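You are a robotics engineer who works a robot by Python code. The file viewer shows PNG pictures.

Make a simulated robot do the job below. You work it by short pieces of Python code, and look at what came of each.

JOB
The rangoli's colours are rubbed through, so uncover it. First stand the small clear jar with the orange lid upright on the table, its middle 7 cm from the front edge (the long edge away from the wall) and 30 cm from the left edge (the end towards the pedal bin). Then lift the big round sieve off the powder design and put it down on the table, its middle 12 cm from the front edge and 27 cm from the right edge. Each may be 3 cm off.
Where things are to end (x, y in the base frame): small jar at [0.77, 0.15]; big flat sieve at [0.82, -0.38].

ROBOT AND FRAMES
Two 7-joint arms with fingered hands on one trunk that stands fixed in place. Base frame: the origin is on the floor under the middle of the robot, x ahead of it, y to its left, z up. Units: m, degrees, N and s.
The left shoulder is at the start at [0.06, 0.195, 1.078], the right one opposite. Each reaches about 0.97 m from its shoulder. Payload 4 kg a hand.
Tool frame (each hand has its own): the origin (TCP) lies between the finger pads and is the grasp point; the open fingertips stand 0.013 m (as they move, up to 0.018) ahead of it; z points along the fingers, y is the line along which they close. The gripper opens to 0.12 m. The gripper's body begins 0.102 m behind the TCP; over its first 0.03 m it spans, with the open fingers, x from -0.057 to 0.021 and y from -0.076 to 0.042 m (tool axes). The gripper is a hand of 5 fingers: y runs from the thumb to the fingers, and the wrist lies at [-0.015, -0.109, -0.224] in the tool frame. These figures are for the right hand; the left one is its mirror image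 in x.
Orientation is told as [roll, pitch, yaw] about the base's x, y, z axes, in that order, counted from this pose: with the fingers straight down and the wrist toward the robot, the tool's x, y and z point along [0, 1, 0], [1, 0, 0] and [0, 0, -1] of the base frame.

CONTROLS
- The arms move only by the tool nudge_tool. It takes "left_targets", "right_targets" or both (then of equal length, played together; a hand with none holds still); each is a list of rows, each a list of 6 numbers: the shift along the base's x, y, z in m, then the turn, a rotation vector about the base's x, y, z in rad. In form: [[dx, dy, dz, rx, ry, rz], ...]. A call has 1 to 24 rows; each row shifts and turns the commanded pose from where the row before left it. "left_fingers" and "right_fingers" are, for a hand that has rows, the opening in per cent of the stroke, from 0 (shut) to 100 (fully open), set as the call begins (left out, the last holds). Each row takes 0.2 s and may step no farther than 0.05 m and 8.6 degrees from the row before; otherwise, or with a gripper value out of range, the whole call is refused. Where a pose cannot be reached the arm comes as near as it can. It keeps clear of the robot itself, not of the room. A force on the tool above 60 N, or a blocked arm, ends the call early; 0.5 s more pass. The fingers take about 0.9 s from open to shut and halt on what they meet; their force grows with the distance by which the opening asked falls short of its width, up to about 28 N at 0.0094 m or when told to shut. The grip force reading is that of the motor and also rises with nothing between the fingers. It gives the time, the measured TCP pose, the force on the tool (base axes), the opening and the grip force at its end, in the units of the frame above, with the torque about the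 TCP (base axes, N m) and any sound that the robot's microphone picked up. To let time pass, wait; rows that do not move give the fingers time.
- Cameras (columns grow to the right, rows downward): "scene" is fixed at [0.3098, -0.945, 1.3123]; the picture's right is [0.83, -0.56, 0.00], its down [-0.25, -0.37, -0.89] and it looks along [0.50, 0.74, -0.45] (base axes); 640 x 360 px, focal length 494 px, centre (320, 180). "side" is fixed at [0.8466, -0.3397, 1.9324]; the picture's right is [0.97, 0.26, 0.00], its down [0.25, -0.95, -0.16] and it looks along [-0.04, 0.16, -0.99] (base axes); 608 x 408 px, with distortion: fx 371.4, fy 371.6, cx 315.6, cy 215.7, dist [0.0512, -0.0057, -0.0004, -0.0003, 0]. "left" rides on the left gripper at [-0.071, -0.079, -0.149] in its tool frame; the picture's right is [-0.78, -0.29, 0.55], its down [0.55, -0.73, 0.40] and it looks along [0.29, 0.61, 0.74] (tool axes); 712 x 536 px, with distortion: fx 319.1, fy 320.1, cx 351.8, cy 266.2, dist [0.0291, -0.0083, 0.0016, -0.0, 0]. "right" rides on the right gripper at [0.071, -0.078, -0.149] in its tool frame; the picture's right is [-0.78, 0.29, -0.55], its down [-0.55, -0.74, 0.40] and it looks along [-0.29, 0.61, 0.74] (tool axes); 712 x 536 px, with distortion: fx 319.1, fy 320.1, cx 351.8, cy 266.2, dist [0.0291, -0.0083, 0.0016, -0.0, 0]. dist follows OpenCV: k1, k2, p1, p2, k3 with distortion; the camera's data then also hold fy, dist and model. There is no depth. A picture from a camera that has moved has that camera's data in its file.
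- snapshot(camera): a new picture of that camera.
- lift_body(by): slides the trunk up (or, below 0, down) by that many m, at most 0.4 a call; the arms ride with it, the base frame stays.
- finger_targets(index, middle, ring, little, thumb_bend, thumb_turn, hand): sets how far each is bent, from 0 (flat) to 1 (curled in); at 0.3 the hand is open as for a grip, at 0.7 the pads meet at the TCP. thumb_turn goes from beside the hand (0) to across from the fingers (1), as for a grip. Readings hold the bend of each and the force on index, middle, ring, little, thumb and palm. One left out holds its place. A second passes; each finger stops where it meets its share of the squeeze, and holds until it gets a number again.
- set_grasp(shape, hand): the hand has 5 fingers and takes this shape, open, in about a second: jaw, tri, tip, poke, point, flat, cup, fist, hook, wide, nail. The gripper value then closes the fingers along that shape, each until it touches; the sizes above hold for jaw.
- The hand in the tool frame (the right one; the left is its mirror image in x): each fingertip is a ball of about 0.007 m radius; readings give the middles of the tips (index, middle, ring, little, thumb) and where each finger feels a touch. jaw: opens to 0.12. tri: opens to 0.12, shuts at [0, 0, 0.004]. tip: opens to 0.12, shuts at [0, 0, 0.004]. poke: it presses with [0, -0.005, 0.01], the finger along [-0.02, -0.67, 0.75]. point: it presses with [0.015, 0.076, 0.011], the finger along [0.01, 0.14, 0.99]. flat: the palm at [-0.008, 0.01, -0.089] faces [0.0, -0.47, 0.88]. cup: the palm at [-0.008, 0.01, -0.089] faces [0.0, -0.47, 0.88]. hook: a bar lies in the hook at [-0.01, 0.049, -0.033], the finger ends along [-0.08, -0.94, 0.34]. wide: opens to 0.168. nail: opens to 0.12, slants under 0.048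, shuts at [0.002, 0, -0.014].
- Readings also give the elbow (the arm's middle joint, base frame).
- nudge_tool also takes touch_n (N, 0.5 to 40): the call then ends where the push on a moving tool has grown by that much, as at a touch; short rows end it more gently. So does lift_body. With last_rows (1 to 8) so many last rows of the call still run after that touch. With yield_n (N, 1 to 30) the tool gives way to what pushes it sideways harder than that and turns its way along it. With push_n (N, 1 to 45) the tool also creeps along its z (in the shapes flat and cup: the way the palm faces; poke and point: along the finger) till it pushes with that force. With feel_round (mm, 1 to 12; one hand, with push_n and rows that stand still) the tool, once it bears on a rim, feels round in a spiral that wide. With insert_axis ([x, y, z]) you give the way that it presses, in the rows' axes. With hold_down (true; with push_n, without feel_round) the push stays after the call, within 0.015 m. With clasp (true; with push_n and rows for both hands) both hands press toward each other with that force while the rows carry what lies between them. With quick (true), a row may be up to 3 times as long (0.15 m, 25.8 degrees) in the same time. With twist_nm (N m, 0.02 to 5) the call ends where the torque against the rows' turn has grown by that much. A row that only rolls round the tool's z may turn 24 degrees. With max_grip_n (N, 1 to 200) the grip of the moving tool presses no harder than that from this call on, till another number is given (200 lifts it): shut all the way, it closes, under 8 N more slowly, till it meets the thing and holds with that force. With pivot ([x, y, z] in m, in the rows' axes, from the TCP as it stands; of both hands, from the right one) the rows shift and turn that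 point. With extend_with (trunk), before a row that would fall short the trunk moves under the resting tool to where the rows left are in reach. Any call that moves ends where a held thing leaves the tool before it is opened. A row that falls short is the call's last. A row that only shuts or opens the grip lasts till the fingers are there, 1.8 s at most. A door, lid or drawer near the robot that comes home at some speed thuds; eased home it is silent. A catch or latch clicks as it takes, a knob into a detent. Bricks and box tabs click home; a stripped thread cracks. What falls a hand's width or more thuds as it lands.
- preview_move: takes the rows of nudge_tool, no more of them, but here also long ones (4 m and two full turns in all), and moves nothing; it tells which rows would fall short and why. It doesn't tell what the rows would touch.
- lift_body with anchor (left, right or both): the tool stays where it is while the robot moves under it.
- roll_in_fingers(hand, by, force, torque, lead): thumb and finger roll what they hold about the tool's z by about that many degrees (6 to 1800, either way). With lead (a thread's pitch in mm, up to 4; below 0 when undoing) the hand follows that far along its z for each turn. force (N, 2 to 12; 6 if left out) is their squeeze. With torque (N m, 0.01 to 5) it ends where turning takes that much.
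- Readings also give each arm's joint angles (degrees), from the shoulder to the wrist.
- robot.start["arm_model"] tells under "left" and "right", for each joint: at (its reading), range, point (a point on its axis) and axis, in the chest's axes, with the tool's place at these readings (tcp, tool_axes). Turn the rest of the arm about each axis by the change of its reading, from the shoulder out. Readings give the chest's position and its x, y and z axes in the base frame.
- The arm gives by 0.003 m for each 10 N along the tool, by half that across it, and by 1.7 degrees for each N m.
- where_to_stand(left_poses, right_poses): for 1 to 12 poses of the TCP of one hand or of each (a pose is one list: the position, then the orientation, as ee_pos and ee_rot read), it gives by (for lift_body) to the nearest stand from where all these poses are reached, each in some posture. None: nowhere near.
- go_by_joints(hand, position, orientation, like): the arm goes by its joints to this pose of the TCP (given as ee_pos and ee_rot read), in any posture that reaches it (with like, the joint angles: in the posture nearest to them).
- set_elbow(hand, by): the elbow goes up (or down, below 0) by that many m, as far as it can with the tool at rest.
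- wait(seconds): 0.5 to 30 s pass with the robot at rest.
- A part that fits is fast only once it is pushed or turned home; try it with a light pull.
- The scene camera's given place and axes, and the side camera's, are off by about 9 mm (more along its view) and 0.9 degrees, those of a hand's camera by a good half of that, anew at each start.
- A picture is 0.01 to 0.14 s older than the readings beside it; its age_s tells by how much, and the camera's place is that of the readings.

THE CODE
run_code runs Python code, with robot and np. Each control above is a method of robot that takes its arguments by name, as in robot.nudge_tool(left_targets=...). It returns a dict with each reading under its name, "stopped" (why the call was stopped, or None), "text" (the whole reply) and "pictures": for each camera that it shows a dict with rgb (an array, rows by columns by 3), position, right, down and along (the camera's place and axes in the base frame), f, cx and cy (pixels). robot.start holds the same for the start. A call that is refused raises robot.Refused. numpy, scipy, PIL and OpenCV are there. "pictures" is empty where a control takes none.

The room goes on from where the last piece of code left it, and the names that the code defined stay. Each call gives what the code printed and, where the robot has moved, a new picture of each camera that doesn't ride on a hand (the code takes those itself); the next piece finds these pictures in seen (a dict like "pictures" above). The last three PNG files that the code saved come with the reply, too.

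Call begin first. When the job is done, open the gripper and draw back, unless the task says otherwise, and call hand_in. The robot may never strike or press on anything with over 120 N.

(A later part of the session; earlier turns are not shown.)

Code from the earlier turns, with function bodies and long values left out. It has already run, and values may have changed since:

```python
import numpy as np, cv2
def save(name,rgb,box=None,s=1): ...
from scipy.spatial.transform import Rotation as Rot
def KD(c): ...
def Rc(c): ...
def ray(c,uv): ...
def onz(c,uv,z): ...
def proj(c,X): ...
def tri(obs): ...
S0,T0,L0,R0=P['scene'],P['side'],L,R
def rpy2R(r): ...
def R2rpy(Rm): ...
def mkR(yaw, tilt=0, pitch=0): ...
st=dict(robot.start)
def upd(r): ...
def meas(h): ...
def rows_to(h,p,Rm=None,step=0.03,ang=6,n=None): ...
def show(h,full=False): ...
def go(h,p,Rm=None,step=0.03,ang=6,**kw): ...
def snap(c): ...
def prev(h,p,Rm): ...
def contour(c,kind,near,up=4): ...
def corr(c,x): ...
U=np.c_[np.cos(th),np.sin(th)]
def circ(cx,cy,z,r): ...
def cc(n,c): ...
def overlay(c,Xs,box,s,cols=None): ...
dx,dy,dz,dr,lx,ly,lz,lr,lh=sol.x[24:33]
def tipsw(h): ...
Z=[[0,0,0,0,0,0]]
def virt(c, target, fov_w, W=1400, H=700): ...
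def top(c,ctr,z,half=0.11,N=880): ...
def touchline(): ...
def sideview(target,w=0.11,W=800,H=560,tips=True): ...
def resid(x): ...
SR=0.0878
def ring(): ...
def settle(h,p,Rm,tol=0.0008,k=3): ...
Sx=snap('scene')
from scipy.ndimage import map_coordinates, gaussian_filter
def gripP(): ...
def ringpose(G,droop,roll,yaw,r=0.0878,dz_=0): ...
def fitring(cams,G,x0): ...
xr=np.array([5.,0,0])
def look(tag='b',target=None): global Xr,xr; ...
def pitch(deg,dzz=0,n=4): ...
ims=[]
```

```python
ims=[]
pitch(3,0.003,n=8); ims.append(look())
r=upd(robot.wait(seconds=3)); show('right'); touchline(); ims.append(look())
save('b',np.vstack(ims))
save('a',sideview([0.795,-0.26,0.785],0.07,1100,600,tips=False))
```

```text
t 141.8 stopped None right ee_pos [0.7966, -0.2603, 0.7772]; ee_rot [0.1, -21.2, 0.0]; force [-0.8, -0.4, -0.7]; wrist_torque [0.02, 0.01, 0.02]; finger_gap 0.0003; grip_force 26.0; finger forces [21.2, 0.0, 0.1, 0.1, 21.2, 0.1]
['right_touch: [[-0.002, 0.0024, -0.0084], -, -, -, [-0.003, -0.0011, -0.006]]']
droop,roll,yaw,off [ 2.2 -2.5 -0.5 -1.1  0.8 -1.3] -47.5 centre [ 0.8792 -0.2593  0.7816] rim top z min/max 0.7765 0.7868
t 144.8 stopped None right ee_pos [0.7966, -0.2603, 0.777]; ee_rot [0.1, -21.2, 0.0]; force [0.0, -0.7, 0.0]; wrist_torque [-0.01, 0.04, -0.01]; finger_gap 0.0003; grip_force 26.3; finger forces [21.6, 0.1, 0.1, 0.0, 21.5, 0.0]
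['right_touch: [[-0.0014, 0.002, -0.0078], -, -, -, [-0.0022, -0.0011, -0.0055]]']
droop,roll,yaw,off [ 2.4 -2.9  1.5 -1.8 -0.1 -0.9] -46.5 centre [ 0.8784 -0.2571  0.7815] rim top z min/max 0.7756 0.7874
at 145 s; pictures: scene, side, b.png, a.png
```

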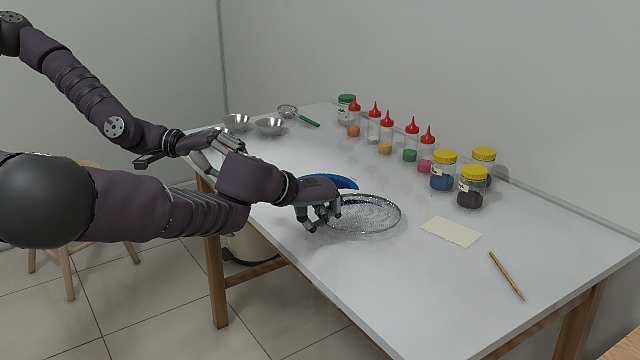

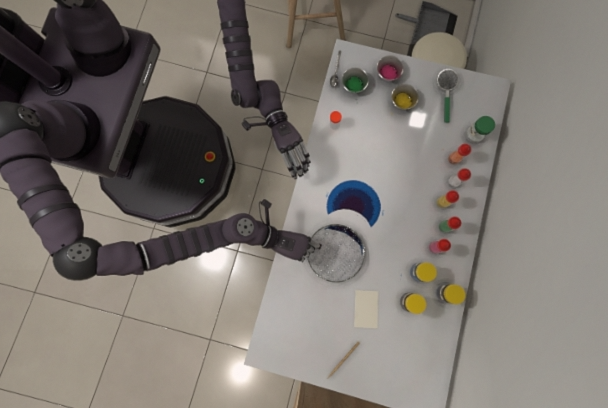

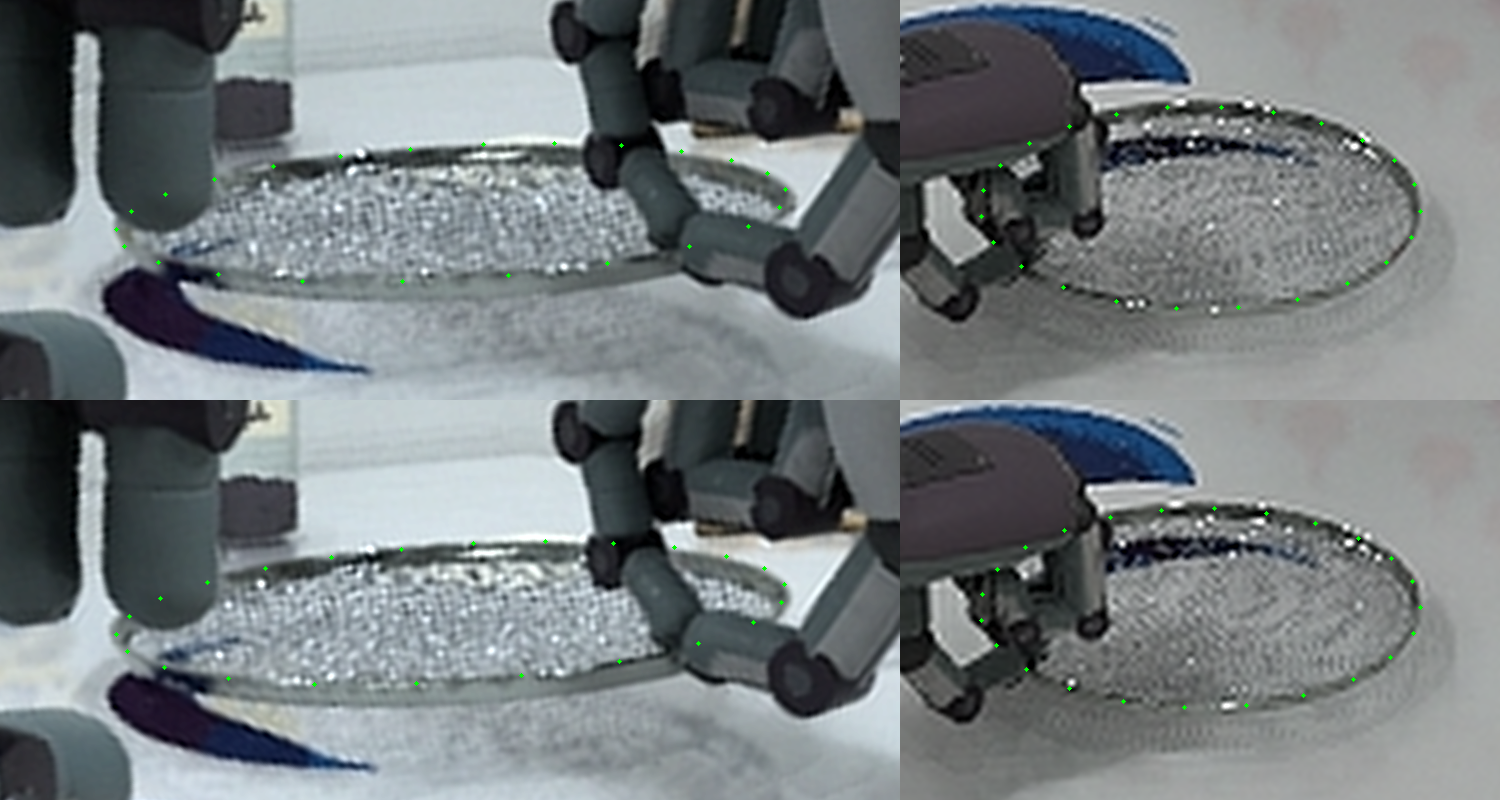

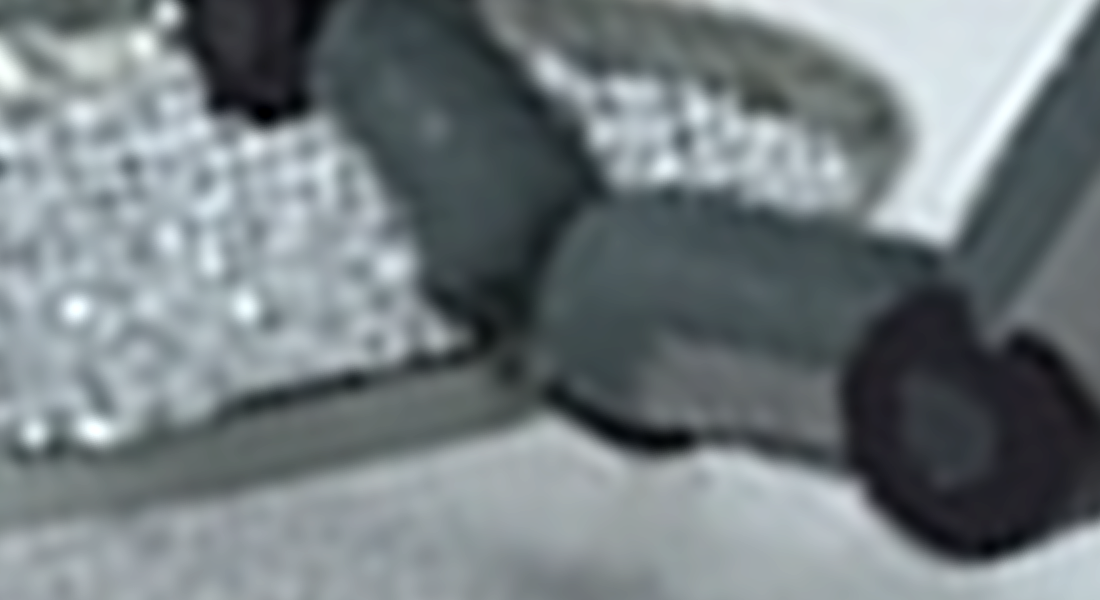

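```python
def smooth(d,n,rv=(0,0,0)):
    s=np.diff(0.5-0.5*np.cos(np.linspace(0,np.pi,n+1)))
    return [list(map(float,np.r_[d,rv]*k)) for k in s]
ims=[]
r=upd(robot.nudge_tool(right_targets=smooth([0,0,0.014],10)+Z)); show('right'); touchline(); ims.append(look())
if st['right_finger forces'][4]>5 and Xr[:,2].min()>0.78:
    d=np.array([0.82,-0.38])-np.array([0.8788,-0.258])
    print(robot.preview_move(right_targets=[[d[0],d[1],0,0,0,0]])['text'])
    r=upd(robot.nudge_tool(right_targets=smooth([d[0],d[1],0],23)+Z)); show('right',True); touchline(); ims.append(look())
save('b',np.vstack(ims))
```

```text
t 147.1 stopped None right ee_pos [0.7954, -0.262, 0.7897]; ee_rot [0.1, -21.2, 0.0]; force [0.8, 0.2, 0.0]; wrist_torque [0.02, 0.07, 0.03]; finger_gap 0.0003; grip_force 25.7; finger forces [21.4, 0.0, 0.0, 0.1, 21.5, 0.1]
['right_touch: [[-0.0019, 0.0018, -0.0075], -, -, -, [-0.0019, -0.0011, -0.0056]]']
droop,roll,yaw,off [ 1.3 -2.9  3.7 -0.9 -0.3 -0.3] -48.9 centre [ 0.8781 -0.2557  0.7965] rim top z min/max 0.7916 0.8014
every row is in reach
right fingertips at the last pose, as now bent (base frame): [[0.739, -0.381, 0.806], [0.709, -0.391, 0.856], [0.703, -0.407, 0.862], [0.701, -0.421, 0.867], [0.727, -0.381, 0.803]]
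t 152.4 stopped None right ee_pos [0.7382, -0.3828, 0.7917]; ee_rot [0.1, -21.1, 0.0]; force [-0.5, 0.4, -0.7]; wrist_torque [0.0, 0.04, 0.03]; finger_gap 0.0003; grip_force 25.7; finger forces [21.4, 0.0, 0.0, 0.1, 21.5, 0.0]; bend [0.74, 1.0, 1.0, 1.0, 0.59, 1.0]; fingertips [[0.0017, 0.0076, -0.0127], [-0.0082, -0.0047, -0.0701], [-0.0242, -0.0068, -0.0779], [-0.0383, -0.007, -0.0833], [0.0015, -0.0059, -0.014]]; joint angles [68.1, 73.2, 60.0, 97.1, -158.6, 27.8, 77.3]; elbow [0.218, -0.512, 1.0455]
['right_touch: [[-0.0031, 0.0022, -0.0082], -, -, -, [-0.0019, -0.0017, -0.0064]]']
droop,roll,yaw,off [ 1.5 -4.3  3.3 -2.3  0.6 -0.7] -49.1 centre [ 0.8194 -0.3762  0.7978] rim top z min/max 0.7908 0.8048
at 152 s; pictures: scene, side, b.png
```

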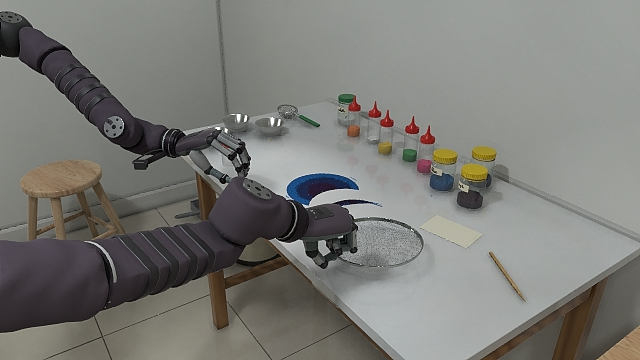

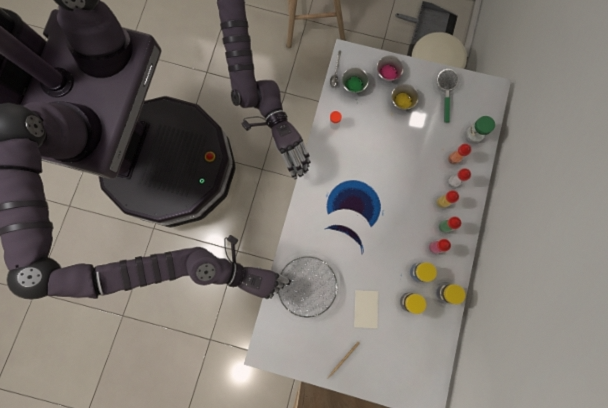

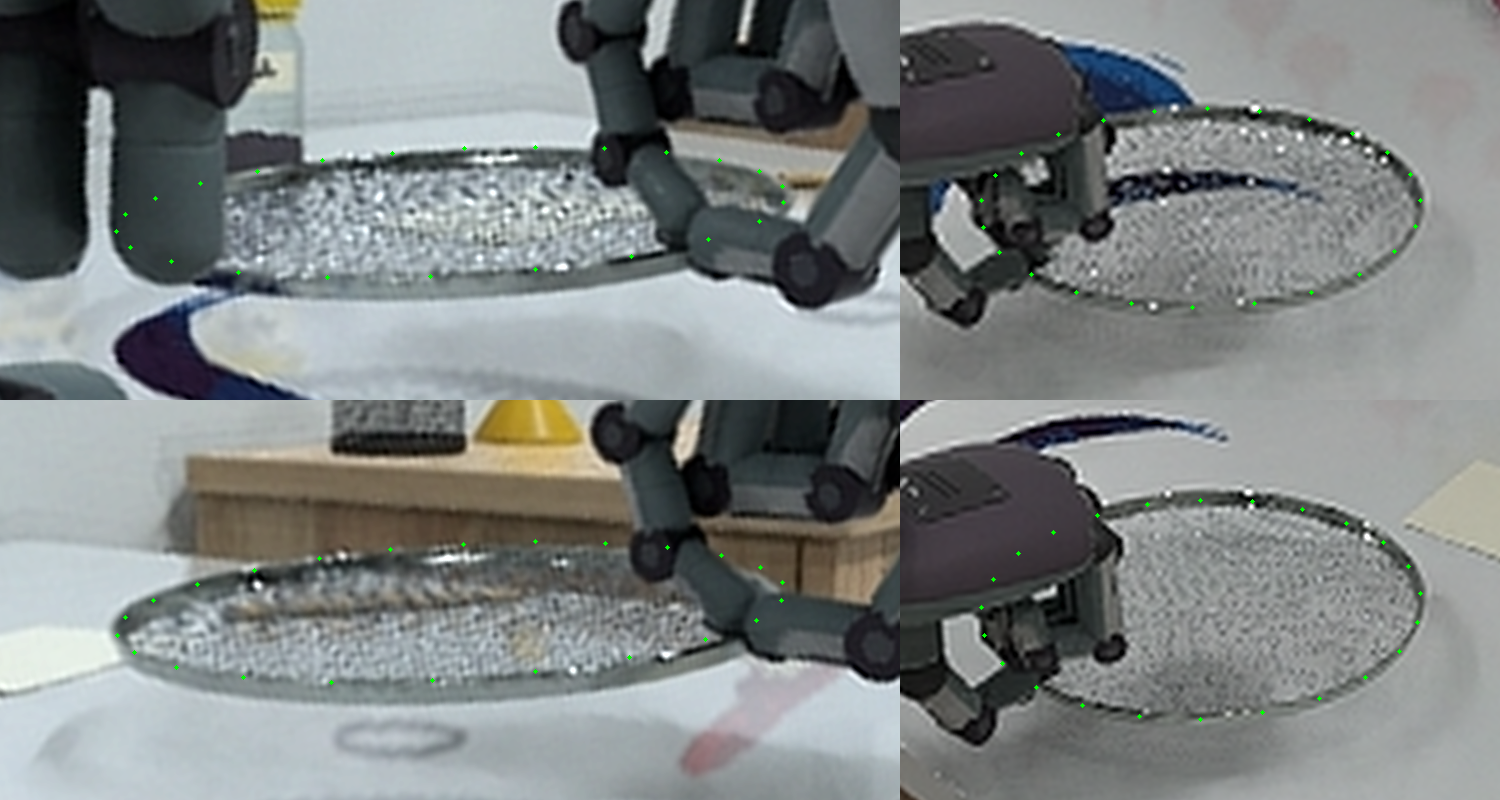

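```python
ims=[]
r=upd(robot.nudge_tool(right_targets=smooth([0.0005,-0.001,-0.022],12)+Z*2)); show('right'); touchline(); ims.append(look())
pitch(-6,-0.004,n=8); ims.append(look())
pitch(-6,-0.003,n=8); ims.append(look())
save('b',np.vstack(ims)); print(gripP(),st['right_joint angles'])
save('a',sideview(list(gripP()),0.08,1100,600,tips=False))
```

```text
t 155.3 stopped None right ee_pos [0.7394, -0.3836, 0.7693]; ee_rot [0.1, -21.1, 0.0]; force [0.1, 0.8, 0.0]; wrist_torque [0.01, 0.04, -0.01]; finger_gap 0.0003; grip_force 26.2; finger forces [20.7, 0.0, 0.0, 0.1, 21.0, 0.0]
['right_touch: [[-0.0022, 0.0018, -0.0081], -, -, -, [-0.0016, -0.0006, -0.0064]]']
droop,roll,yaw,off [ 2.8 -8.  10.3  0.   0.7  0.3] -44.6 centre [ 0.8216 -0.3662  0.7744] rim top z min/max 0.7614 0.7873
t 157.4 stopped None right ee_pos [0.7372, -0.3822, 0.7648]; ee_rot [0.3, -15.0, 0.0]; force [-0.5, 0.6, 0.7]; wrist_torque [0.01, 0.01, -0.02]; finger_gap 0.0003; grip_force 25.6; finger forces [20.8, 0.1, 0.1, 0.1, 22.1, 0.1]
['right_touch: [[-0.0015, 0.0028, -0.0076], -, -, -, [-0.0012, -0.0013, -0.007]]']
droop,roll,yaw,off [ 1.  -5.4  9.3 -1.   1.3 -2.4] -48.0 centre [ 0.8198 -0.3658  0.7704] rim top z min/max 0.762 0.7788
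t 159.7 stopped None right ee_pos [0.736, -0.3826, 0.762]; ee_rot [0.0, -8.8, 0.1]; force [-0.2, 1.2, -1.1]; wrist_torque [0.02, -0.02, 0.02]; finger_gap 0.0003; grip_force 25.9; finger forces [20.1, 0.1, 0.0, 0.0, 22.0, 0.1]
['right_touch: [[-0.0008, 0.0013, -0.0083], -, -, -, [-0.0013, -0.0018, -0.0074]]']
droop,roll,yaw,off [-0.9 -5.8  7.9 -2.5 -1.6 -1.9] -41.6 centre [ 0.8185 -0.3711  0.7713] rim top z min/max 0.7624 0.7803
[ 0.734  -0.3816  0.7718] [58.7, 66.7, 51.3, 92.8, -133.2, 27.6, 65.6]
at 160 s; pictures: scene, side, b.png, a.png
```

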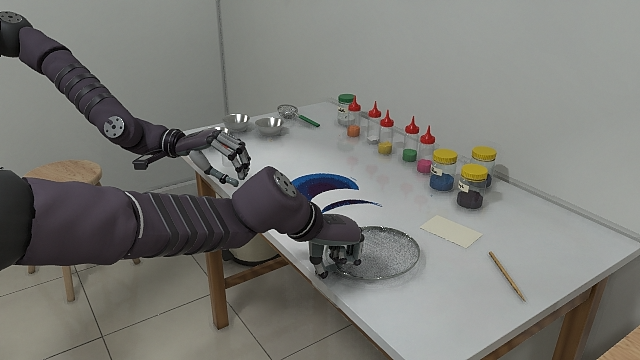

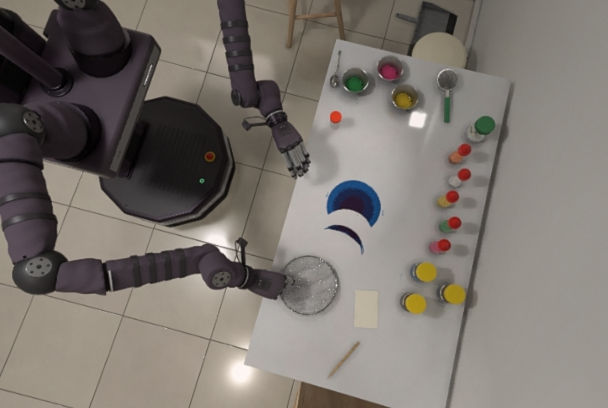

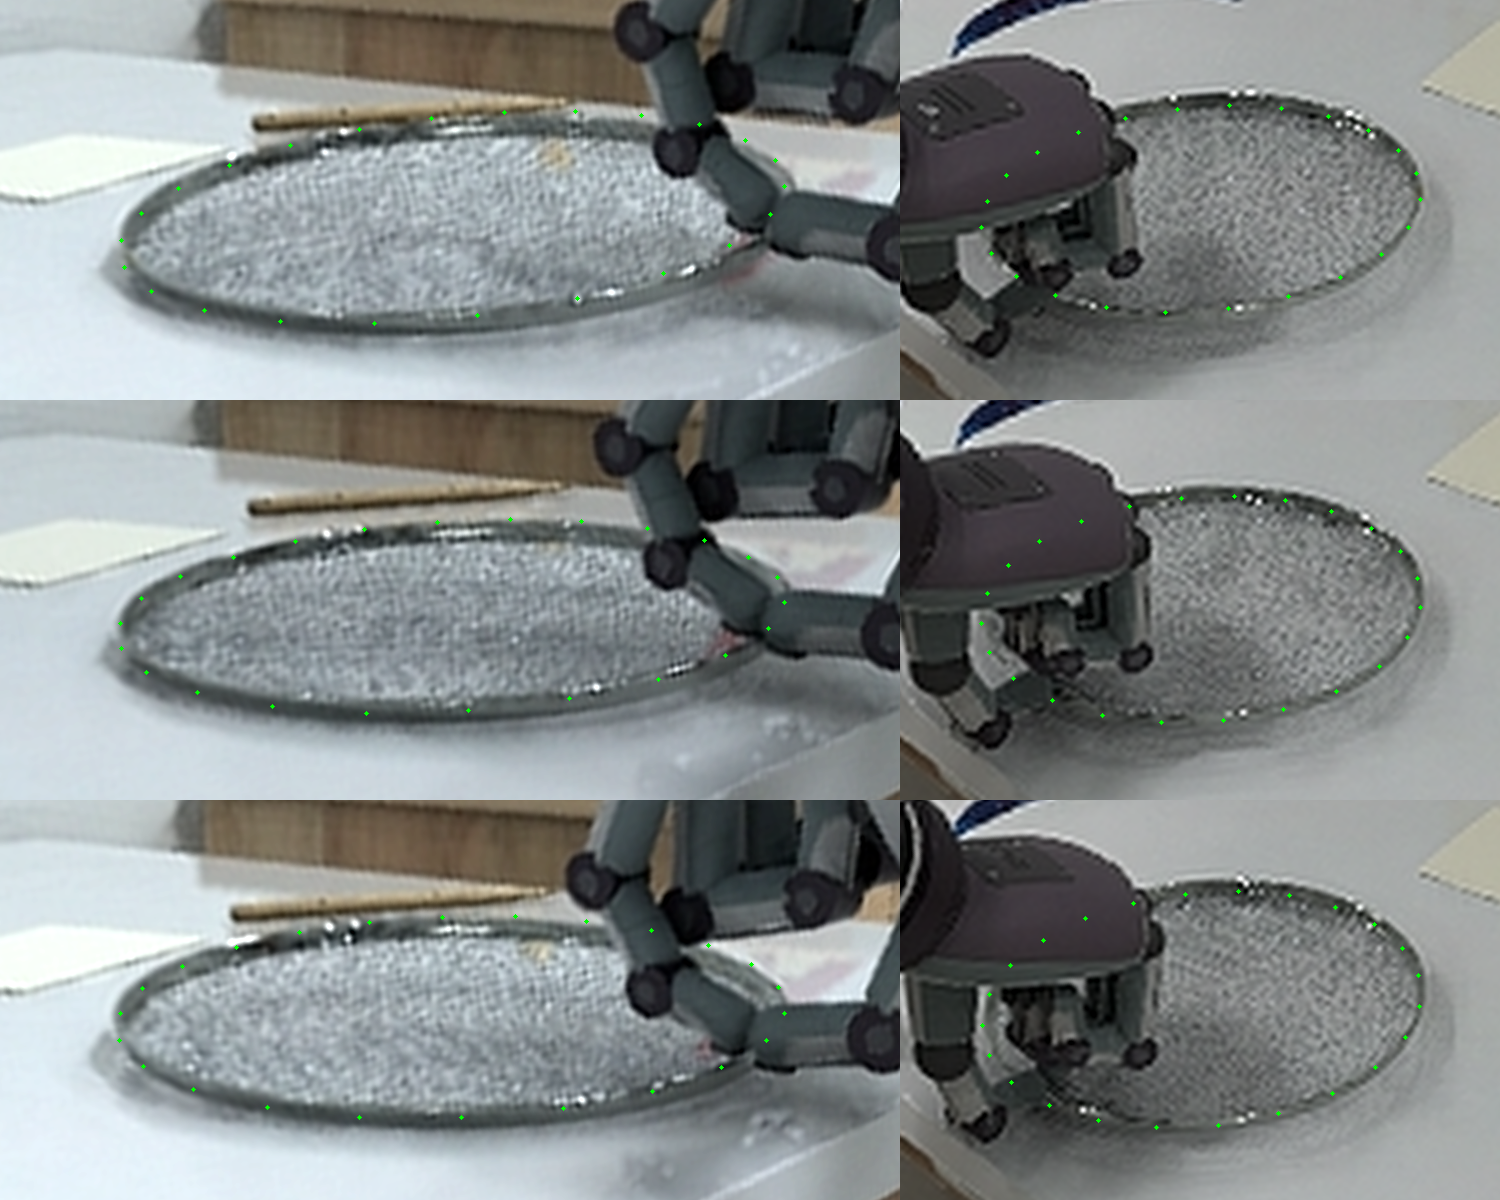

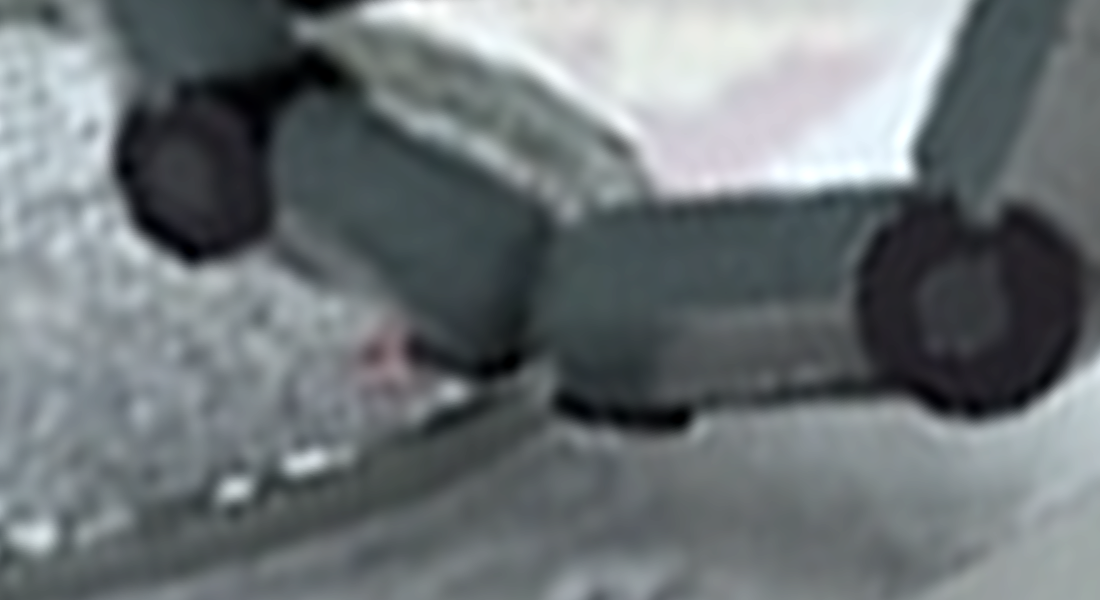

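```python
r=upd(robot.nudge_tool(right_targets=[[0,0,-0.0008,0,0,0]]*9,touch_n=2)); show('right'); touchline()
r=upd(robot.nudge_tool(right_targets=Z*4,right_fingers=0,max_grip_n=5)); show('right'); touchline()
i1=sideview([0.80,-0.375,0.77],0.24,1200,400,tips=False)
r=upd(robot.nudge_tool(right_targets=Z*5,right_fingers=12)); show('right'); touchline()
i2=sideview([0.80,-0.375,0.77],0.24,1200,400,tips=False)
if max(st['right_finger forces'])<3:
    r=upd(robot.nudge_tool(right_targets=[[0,0,0.003,0,0,0]]*5+[[0,0,0.012,0,0,0]]*7)); show('right'); touchline()
i3=sideview([0.80,-0.375,0.77],0.24,1200,400,tips=False)
save('b',np.vstack([i1,i2,i3]))
Rf=snap('right'); save('a',overlay(cc('right',Rf),[circ(.82,-.38,.766,SR)],(0,0,712,536),1.7))
```

```text
t 161.3 stopped stopped in row 6 (right hand): the held thing left the tool; the commanded pose is now the measured one right ee_pos [0.7356, -0.3844, 0.7598]; ee_rot [0.1, -8.9, 0.1]; force [0.1, 0.4, 0.0]; wrist_torque [0.0, -0.02, 0.01]; finger_gap 0.0003; grip_force 26.1; finger forces [0.0, 0.0, 0.1, 0.1, 0.1, 0.1]
[]
t 162.8 stopped None right ee_pos [0.7356, -0.3843, 0.7598]; ee_rot [0.1, -8.9, 0.1]; force [-0.6, 0.0, -0.1]; wrist_torque [0.01, -0.01, -0.02]; finger_gap 0.0003; grip_force 4.7; finger forces [0.0, 0.0, 0.0, 0.0, 0.0, 0.1]
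[]
t 164.5 stopped None right ee_pos [0.7356, -0.3843, 0.7598]; ee_rot [0.1, -8.9, 0.1]; force [0.2, 0.2, 0.3]; wrist_torque [-0.01, 0.0, -0.03]; finger_gap 0.0152; grip_force 0.0; finger forces [0.0, 0.1, 0.1, 0.0, 0.0, 0.0]
[]
t 167.5 stopped None right ee_pos [0.7371, -0.384, 0.8585]; ee_rot [0.1, -8.9, 0.1]; force [-0.1, -0.8, 0.7]; wrist_torque [0.06, 0.03, 0.0]; finger_gap 0.0152; grip_force 0.0; finger forces [0.0, 0.1, 0.0, 0.0, 0.0, 0.0]
[]
at 167 s; pictures: scene, side, b.png, a.png
```

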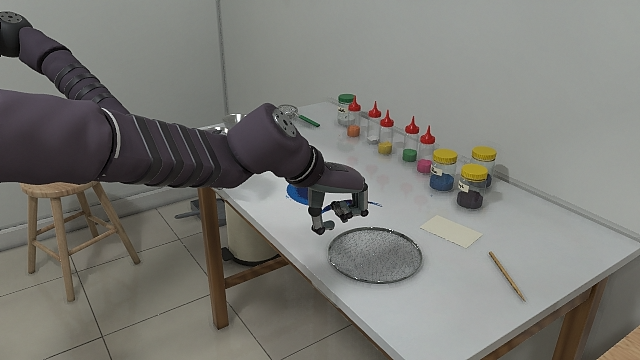

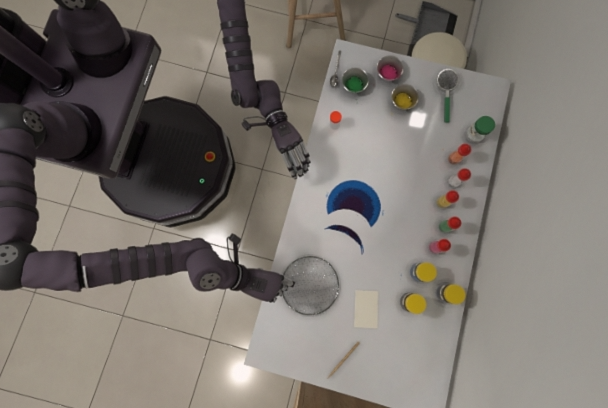

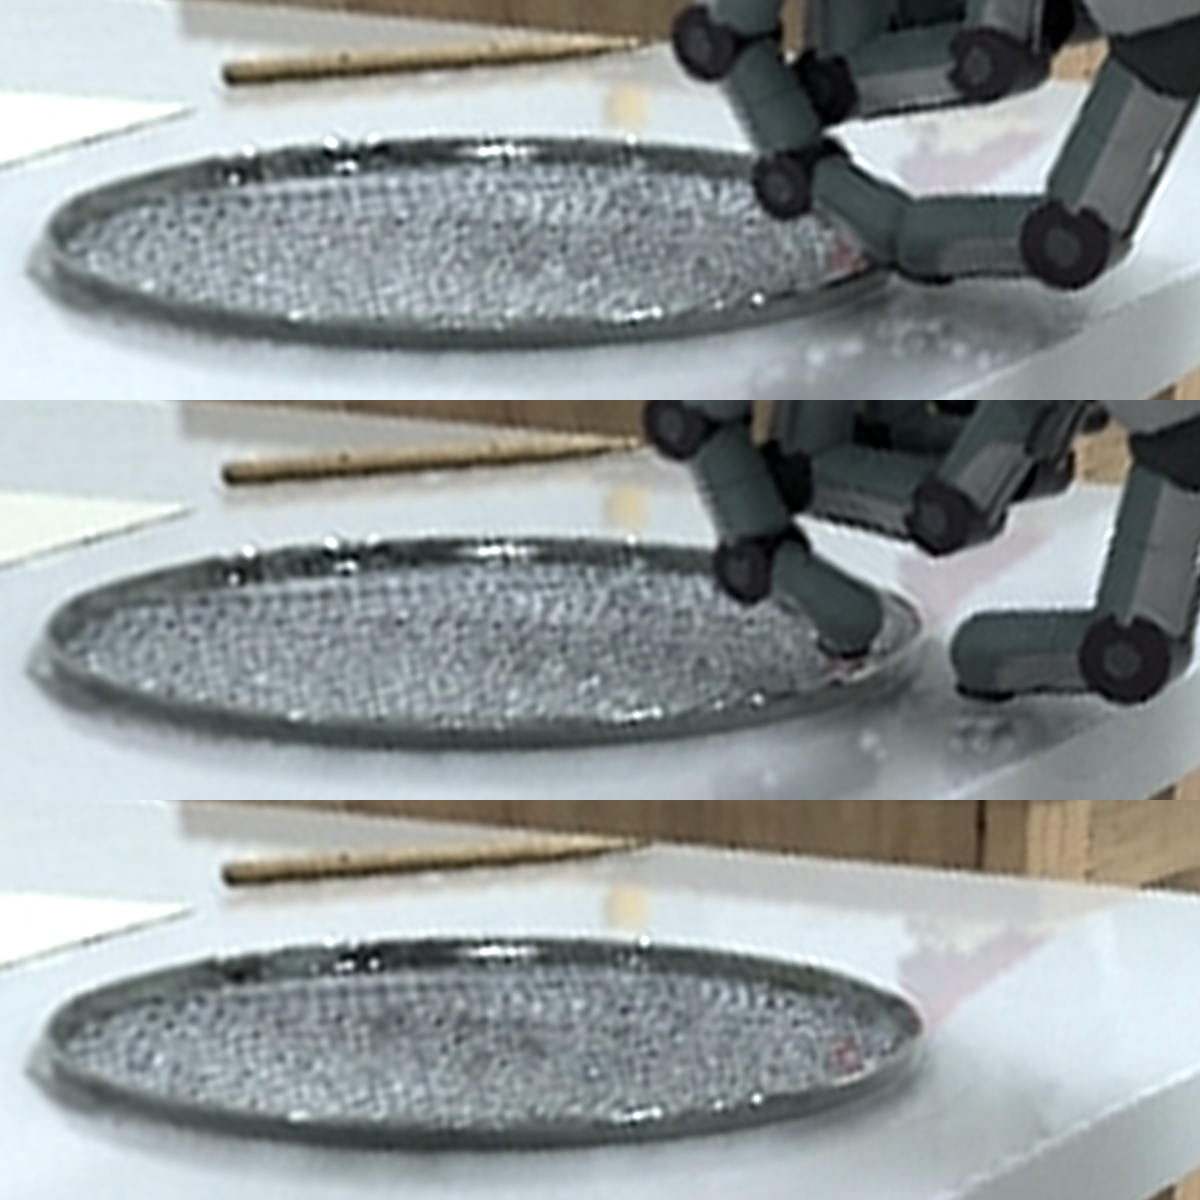

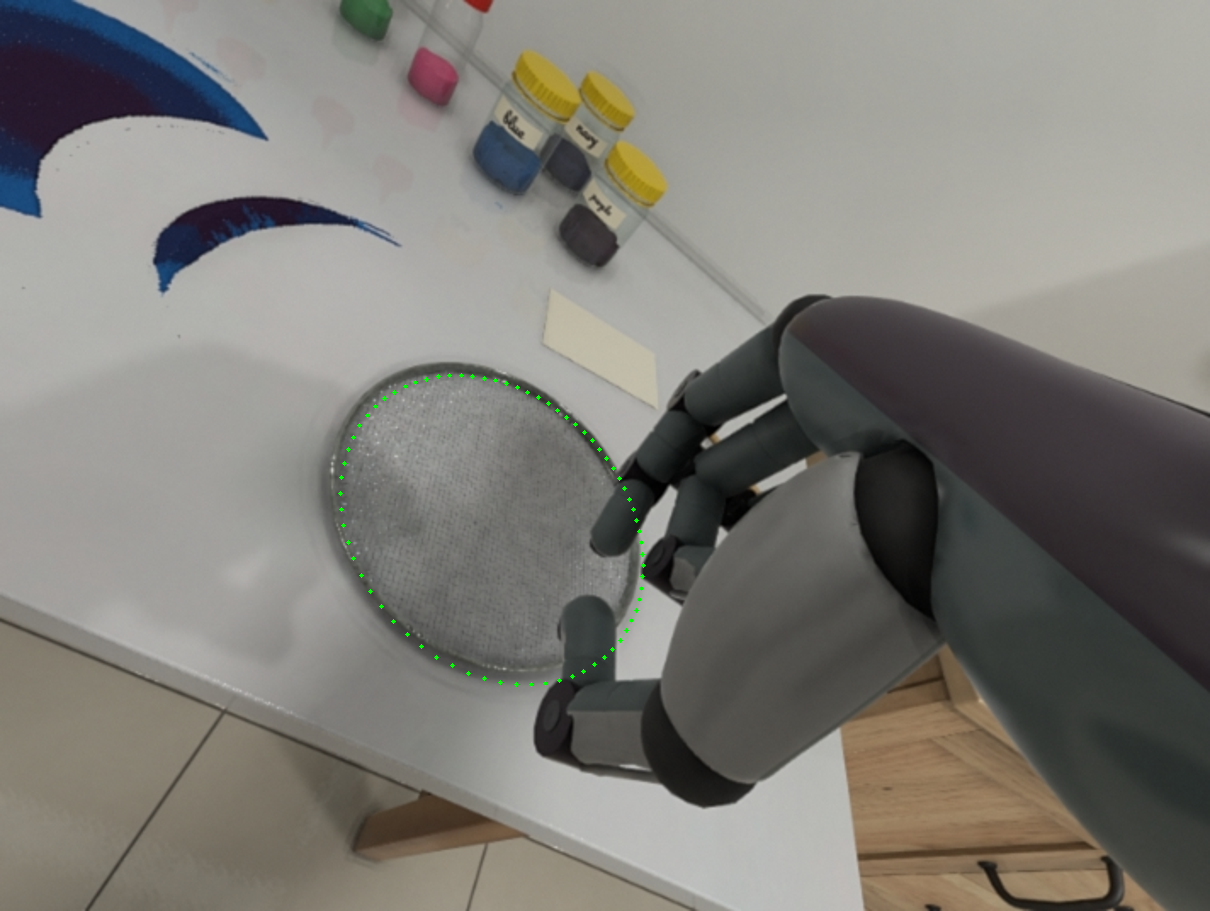

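```python
r=go('right',[0.72,-0.38,0.98],mkR(0))
r=go('right',[0.52,-0.33,1.05],mkR(0))
r=upd(robot.set_grasp(shape='jaw',hand='right'))
r=upd(robot.nudge_tool(right_targets=Z*2,right_fingers=100))
r=go('left',[0.66,-0.02,0.96],mkR(-45,0,35))
r=go('left',[0.52,0.22,1.05],mkR(-20,0,0),left_fingers=100)
r=upd(robot.wait(seconds=3))
Tf=cc('side',snap('side')); Sf=cc('scene',snap('scene')); Lf=cc('left',snap('left')); Rf2=cc('right',snap('right'))
obs=[]
for c in (Tf,Sf):
    k=contour(c,'lid',np.array([.77,.15,.824])); obs.append((c,(k.min(0)+k.max(0))/2))
print('jar lid',tri(obs))
x,f=fitring([Tf,Sf,cc('right',Rf)],np.array([0.7355,-0.374,0.766]),np.zeros(3)); X=ringpose(np.array([0.7355,-0.374,0.766])+x[3:]*.001,*x[:3]); print('sieve',X.mean(0),x.round(1))
save('a',overlay(Tf,[circ(.82,-.38,.766,SR),circ(.77,.15,.828,lr)[::4]],(220,20,540,408),3))
save('b',np.hstack([T0['rgb'][:,220:540],Tf['rgb'][:,220:540]]),None,2.2)
save('c',Sf['rgb'],(150,80,640,360),3)
```

```text
t 169.0 stopped None right ee_pos [0.7191, -0.3815, 0.9799]; ee_rot [-0.1, -0.1, -0.2]; force [0.7, 0.2, -0.5]; wrist_torque [0.01, -0.01, 0.02]; finger_gap 0.0152; grip_force 0.0; finger forces [0.0, 0.1, 0.0, 0.0, 0.0, 0.0]
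t 171.7 stopped None right ee_pos [0.5214, -0.3271, 1.0501]; ee_rot [-0.1, -0.1, 0.3]; force [0.0, 0.2, 0.5]; wrist_torque [0.01, -0.02, -0.01]; finger_gap 0.0152; grip_force 0.0; finger forces [0.0, 0.0, 0.1, 0.0, 0.1, 0.0]
t 175.4 stopped None left ee_pos [0.6583, -0.0204, 0.9608]; ee_rot [0.0, -35.1, -44.9]; force [0.3, -0.1, 0.3]; wrist_torque [0.0, 0.03, 0.0]; finger_gap 0.0107; grip_force 0.1; finger forces [0.0, 0.0, 0.1, 0.1, 0.1, 0.1]
t 178.8 stopped None left ee_pos [0.5219, 0.2188, 1.0488]; ee_rot [-0.1, -0.1, -20.2]; force [-0.8, 0.9, 0.3]; wrist_torque [0.0, 0.06, 0.01]; finger_gap 0.119; grip_force 0.1; finger forces [0.0, 0.1, 0.0, 0.1, 0.0, 0.0]
jar lid (array([0.7702, 0.1537, 0.8178]), [array([0.2, 0.1]), array([-0.3, -0.1])])
sieve [ 0.8246 -0.3743  0.7667] [ 0.6 -0.5 -0.8  1.3  0.8  1.6]
at 182 s; pictures: scene, side, a.png, b.png, c.png
```

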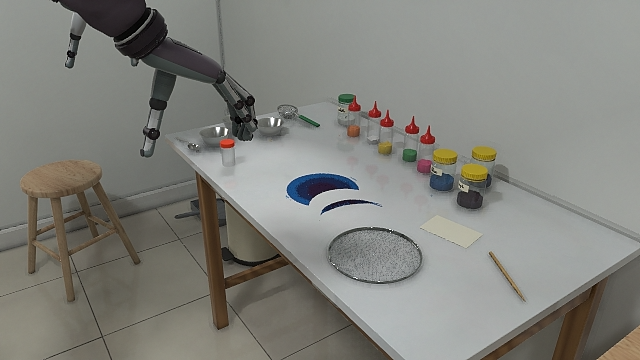

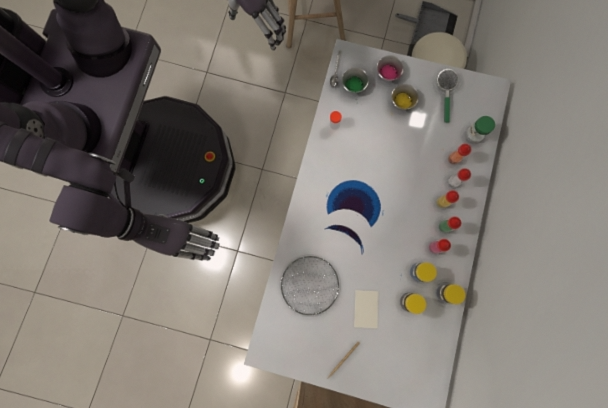

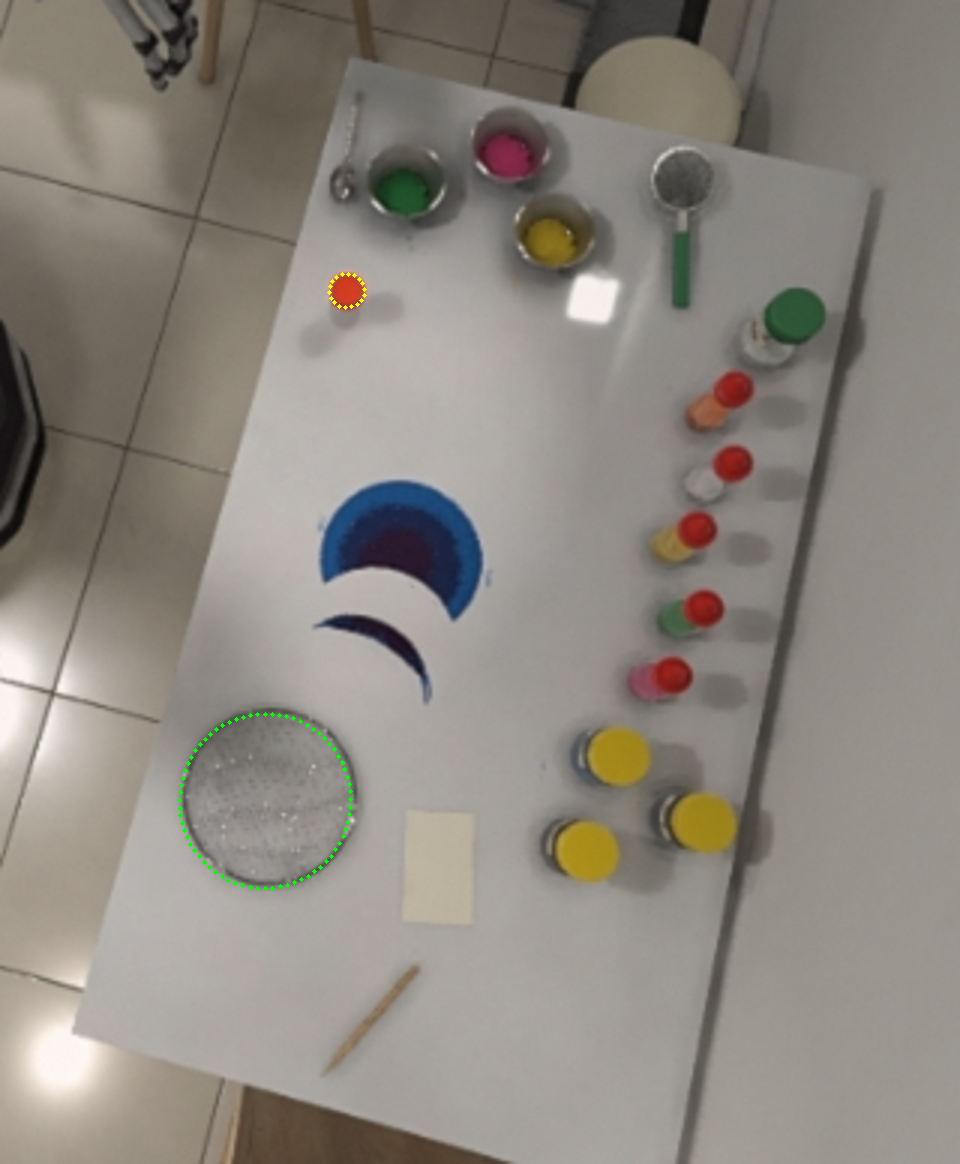

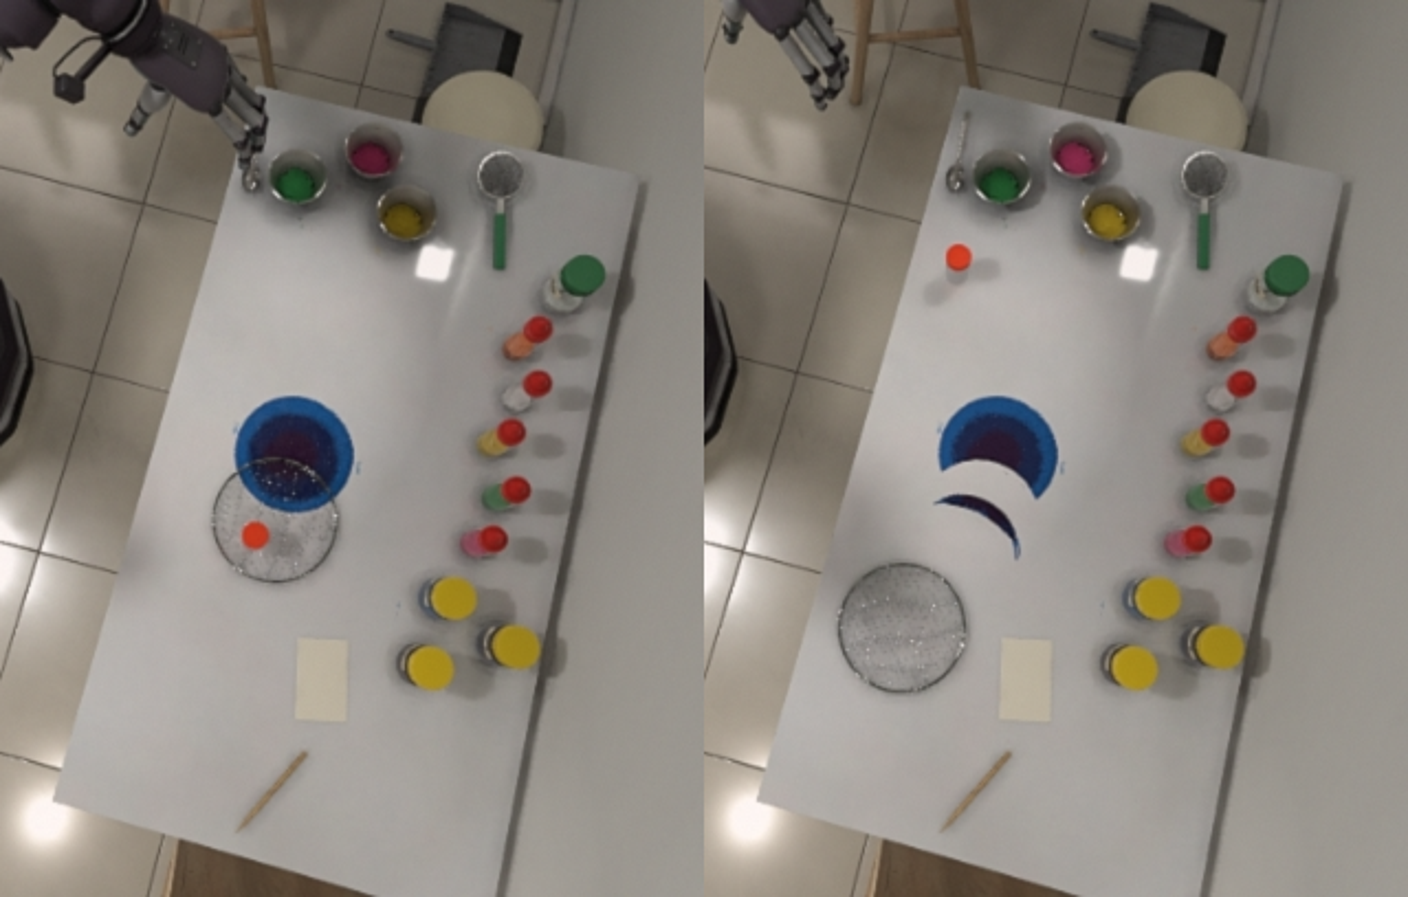

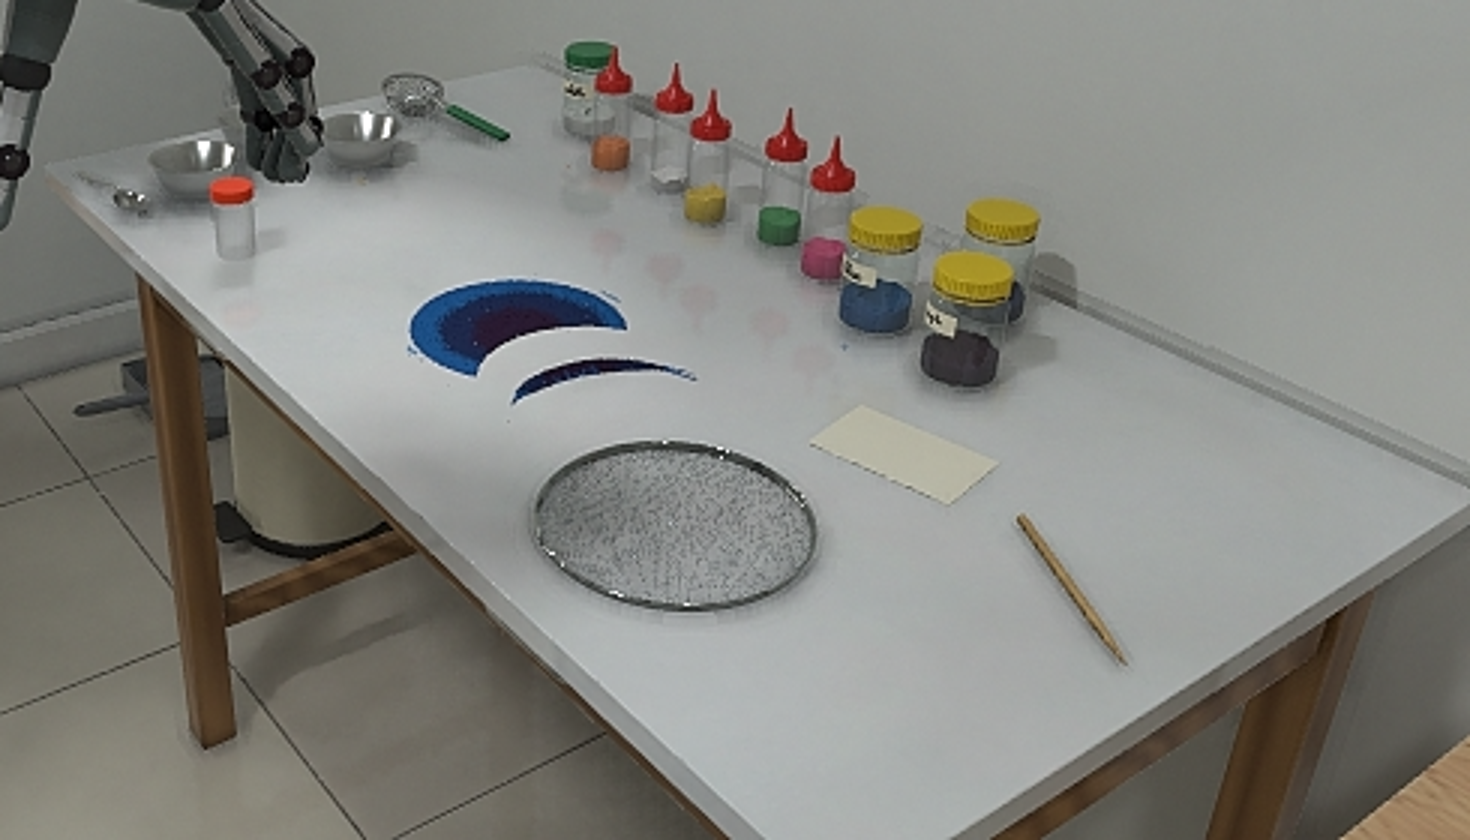

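Request:
hand_in()

```text
Handed in.
```

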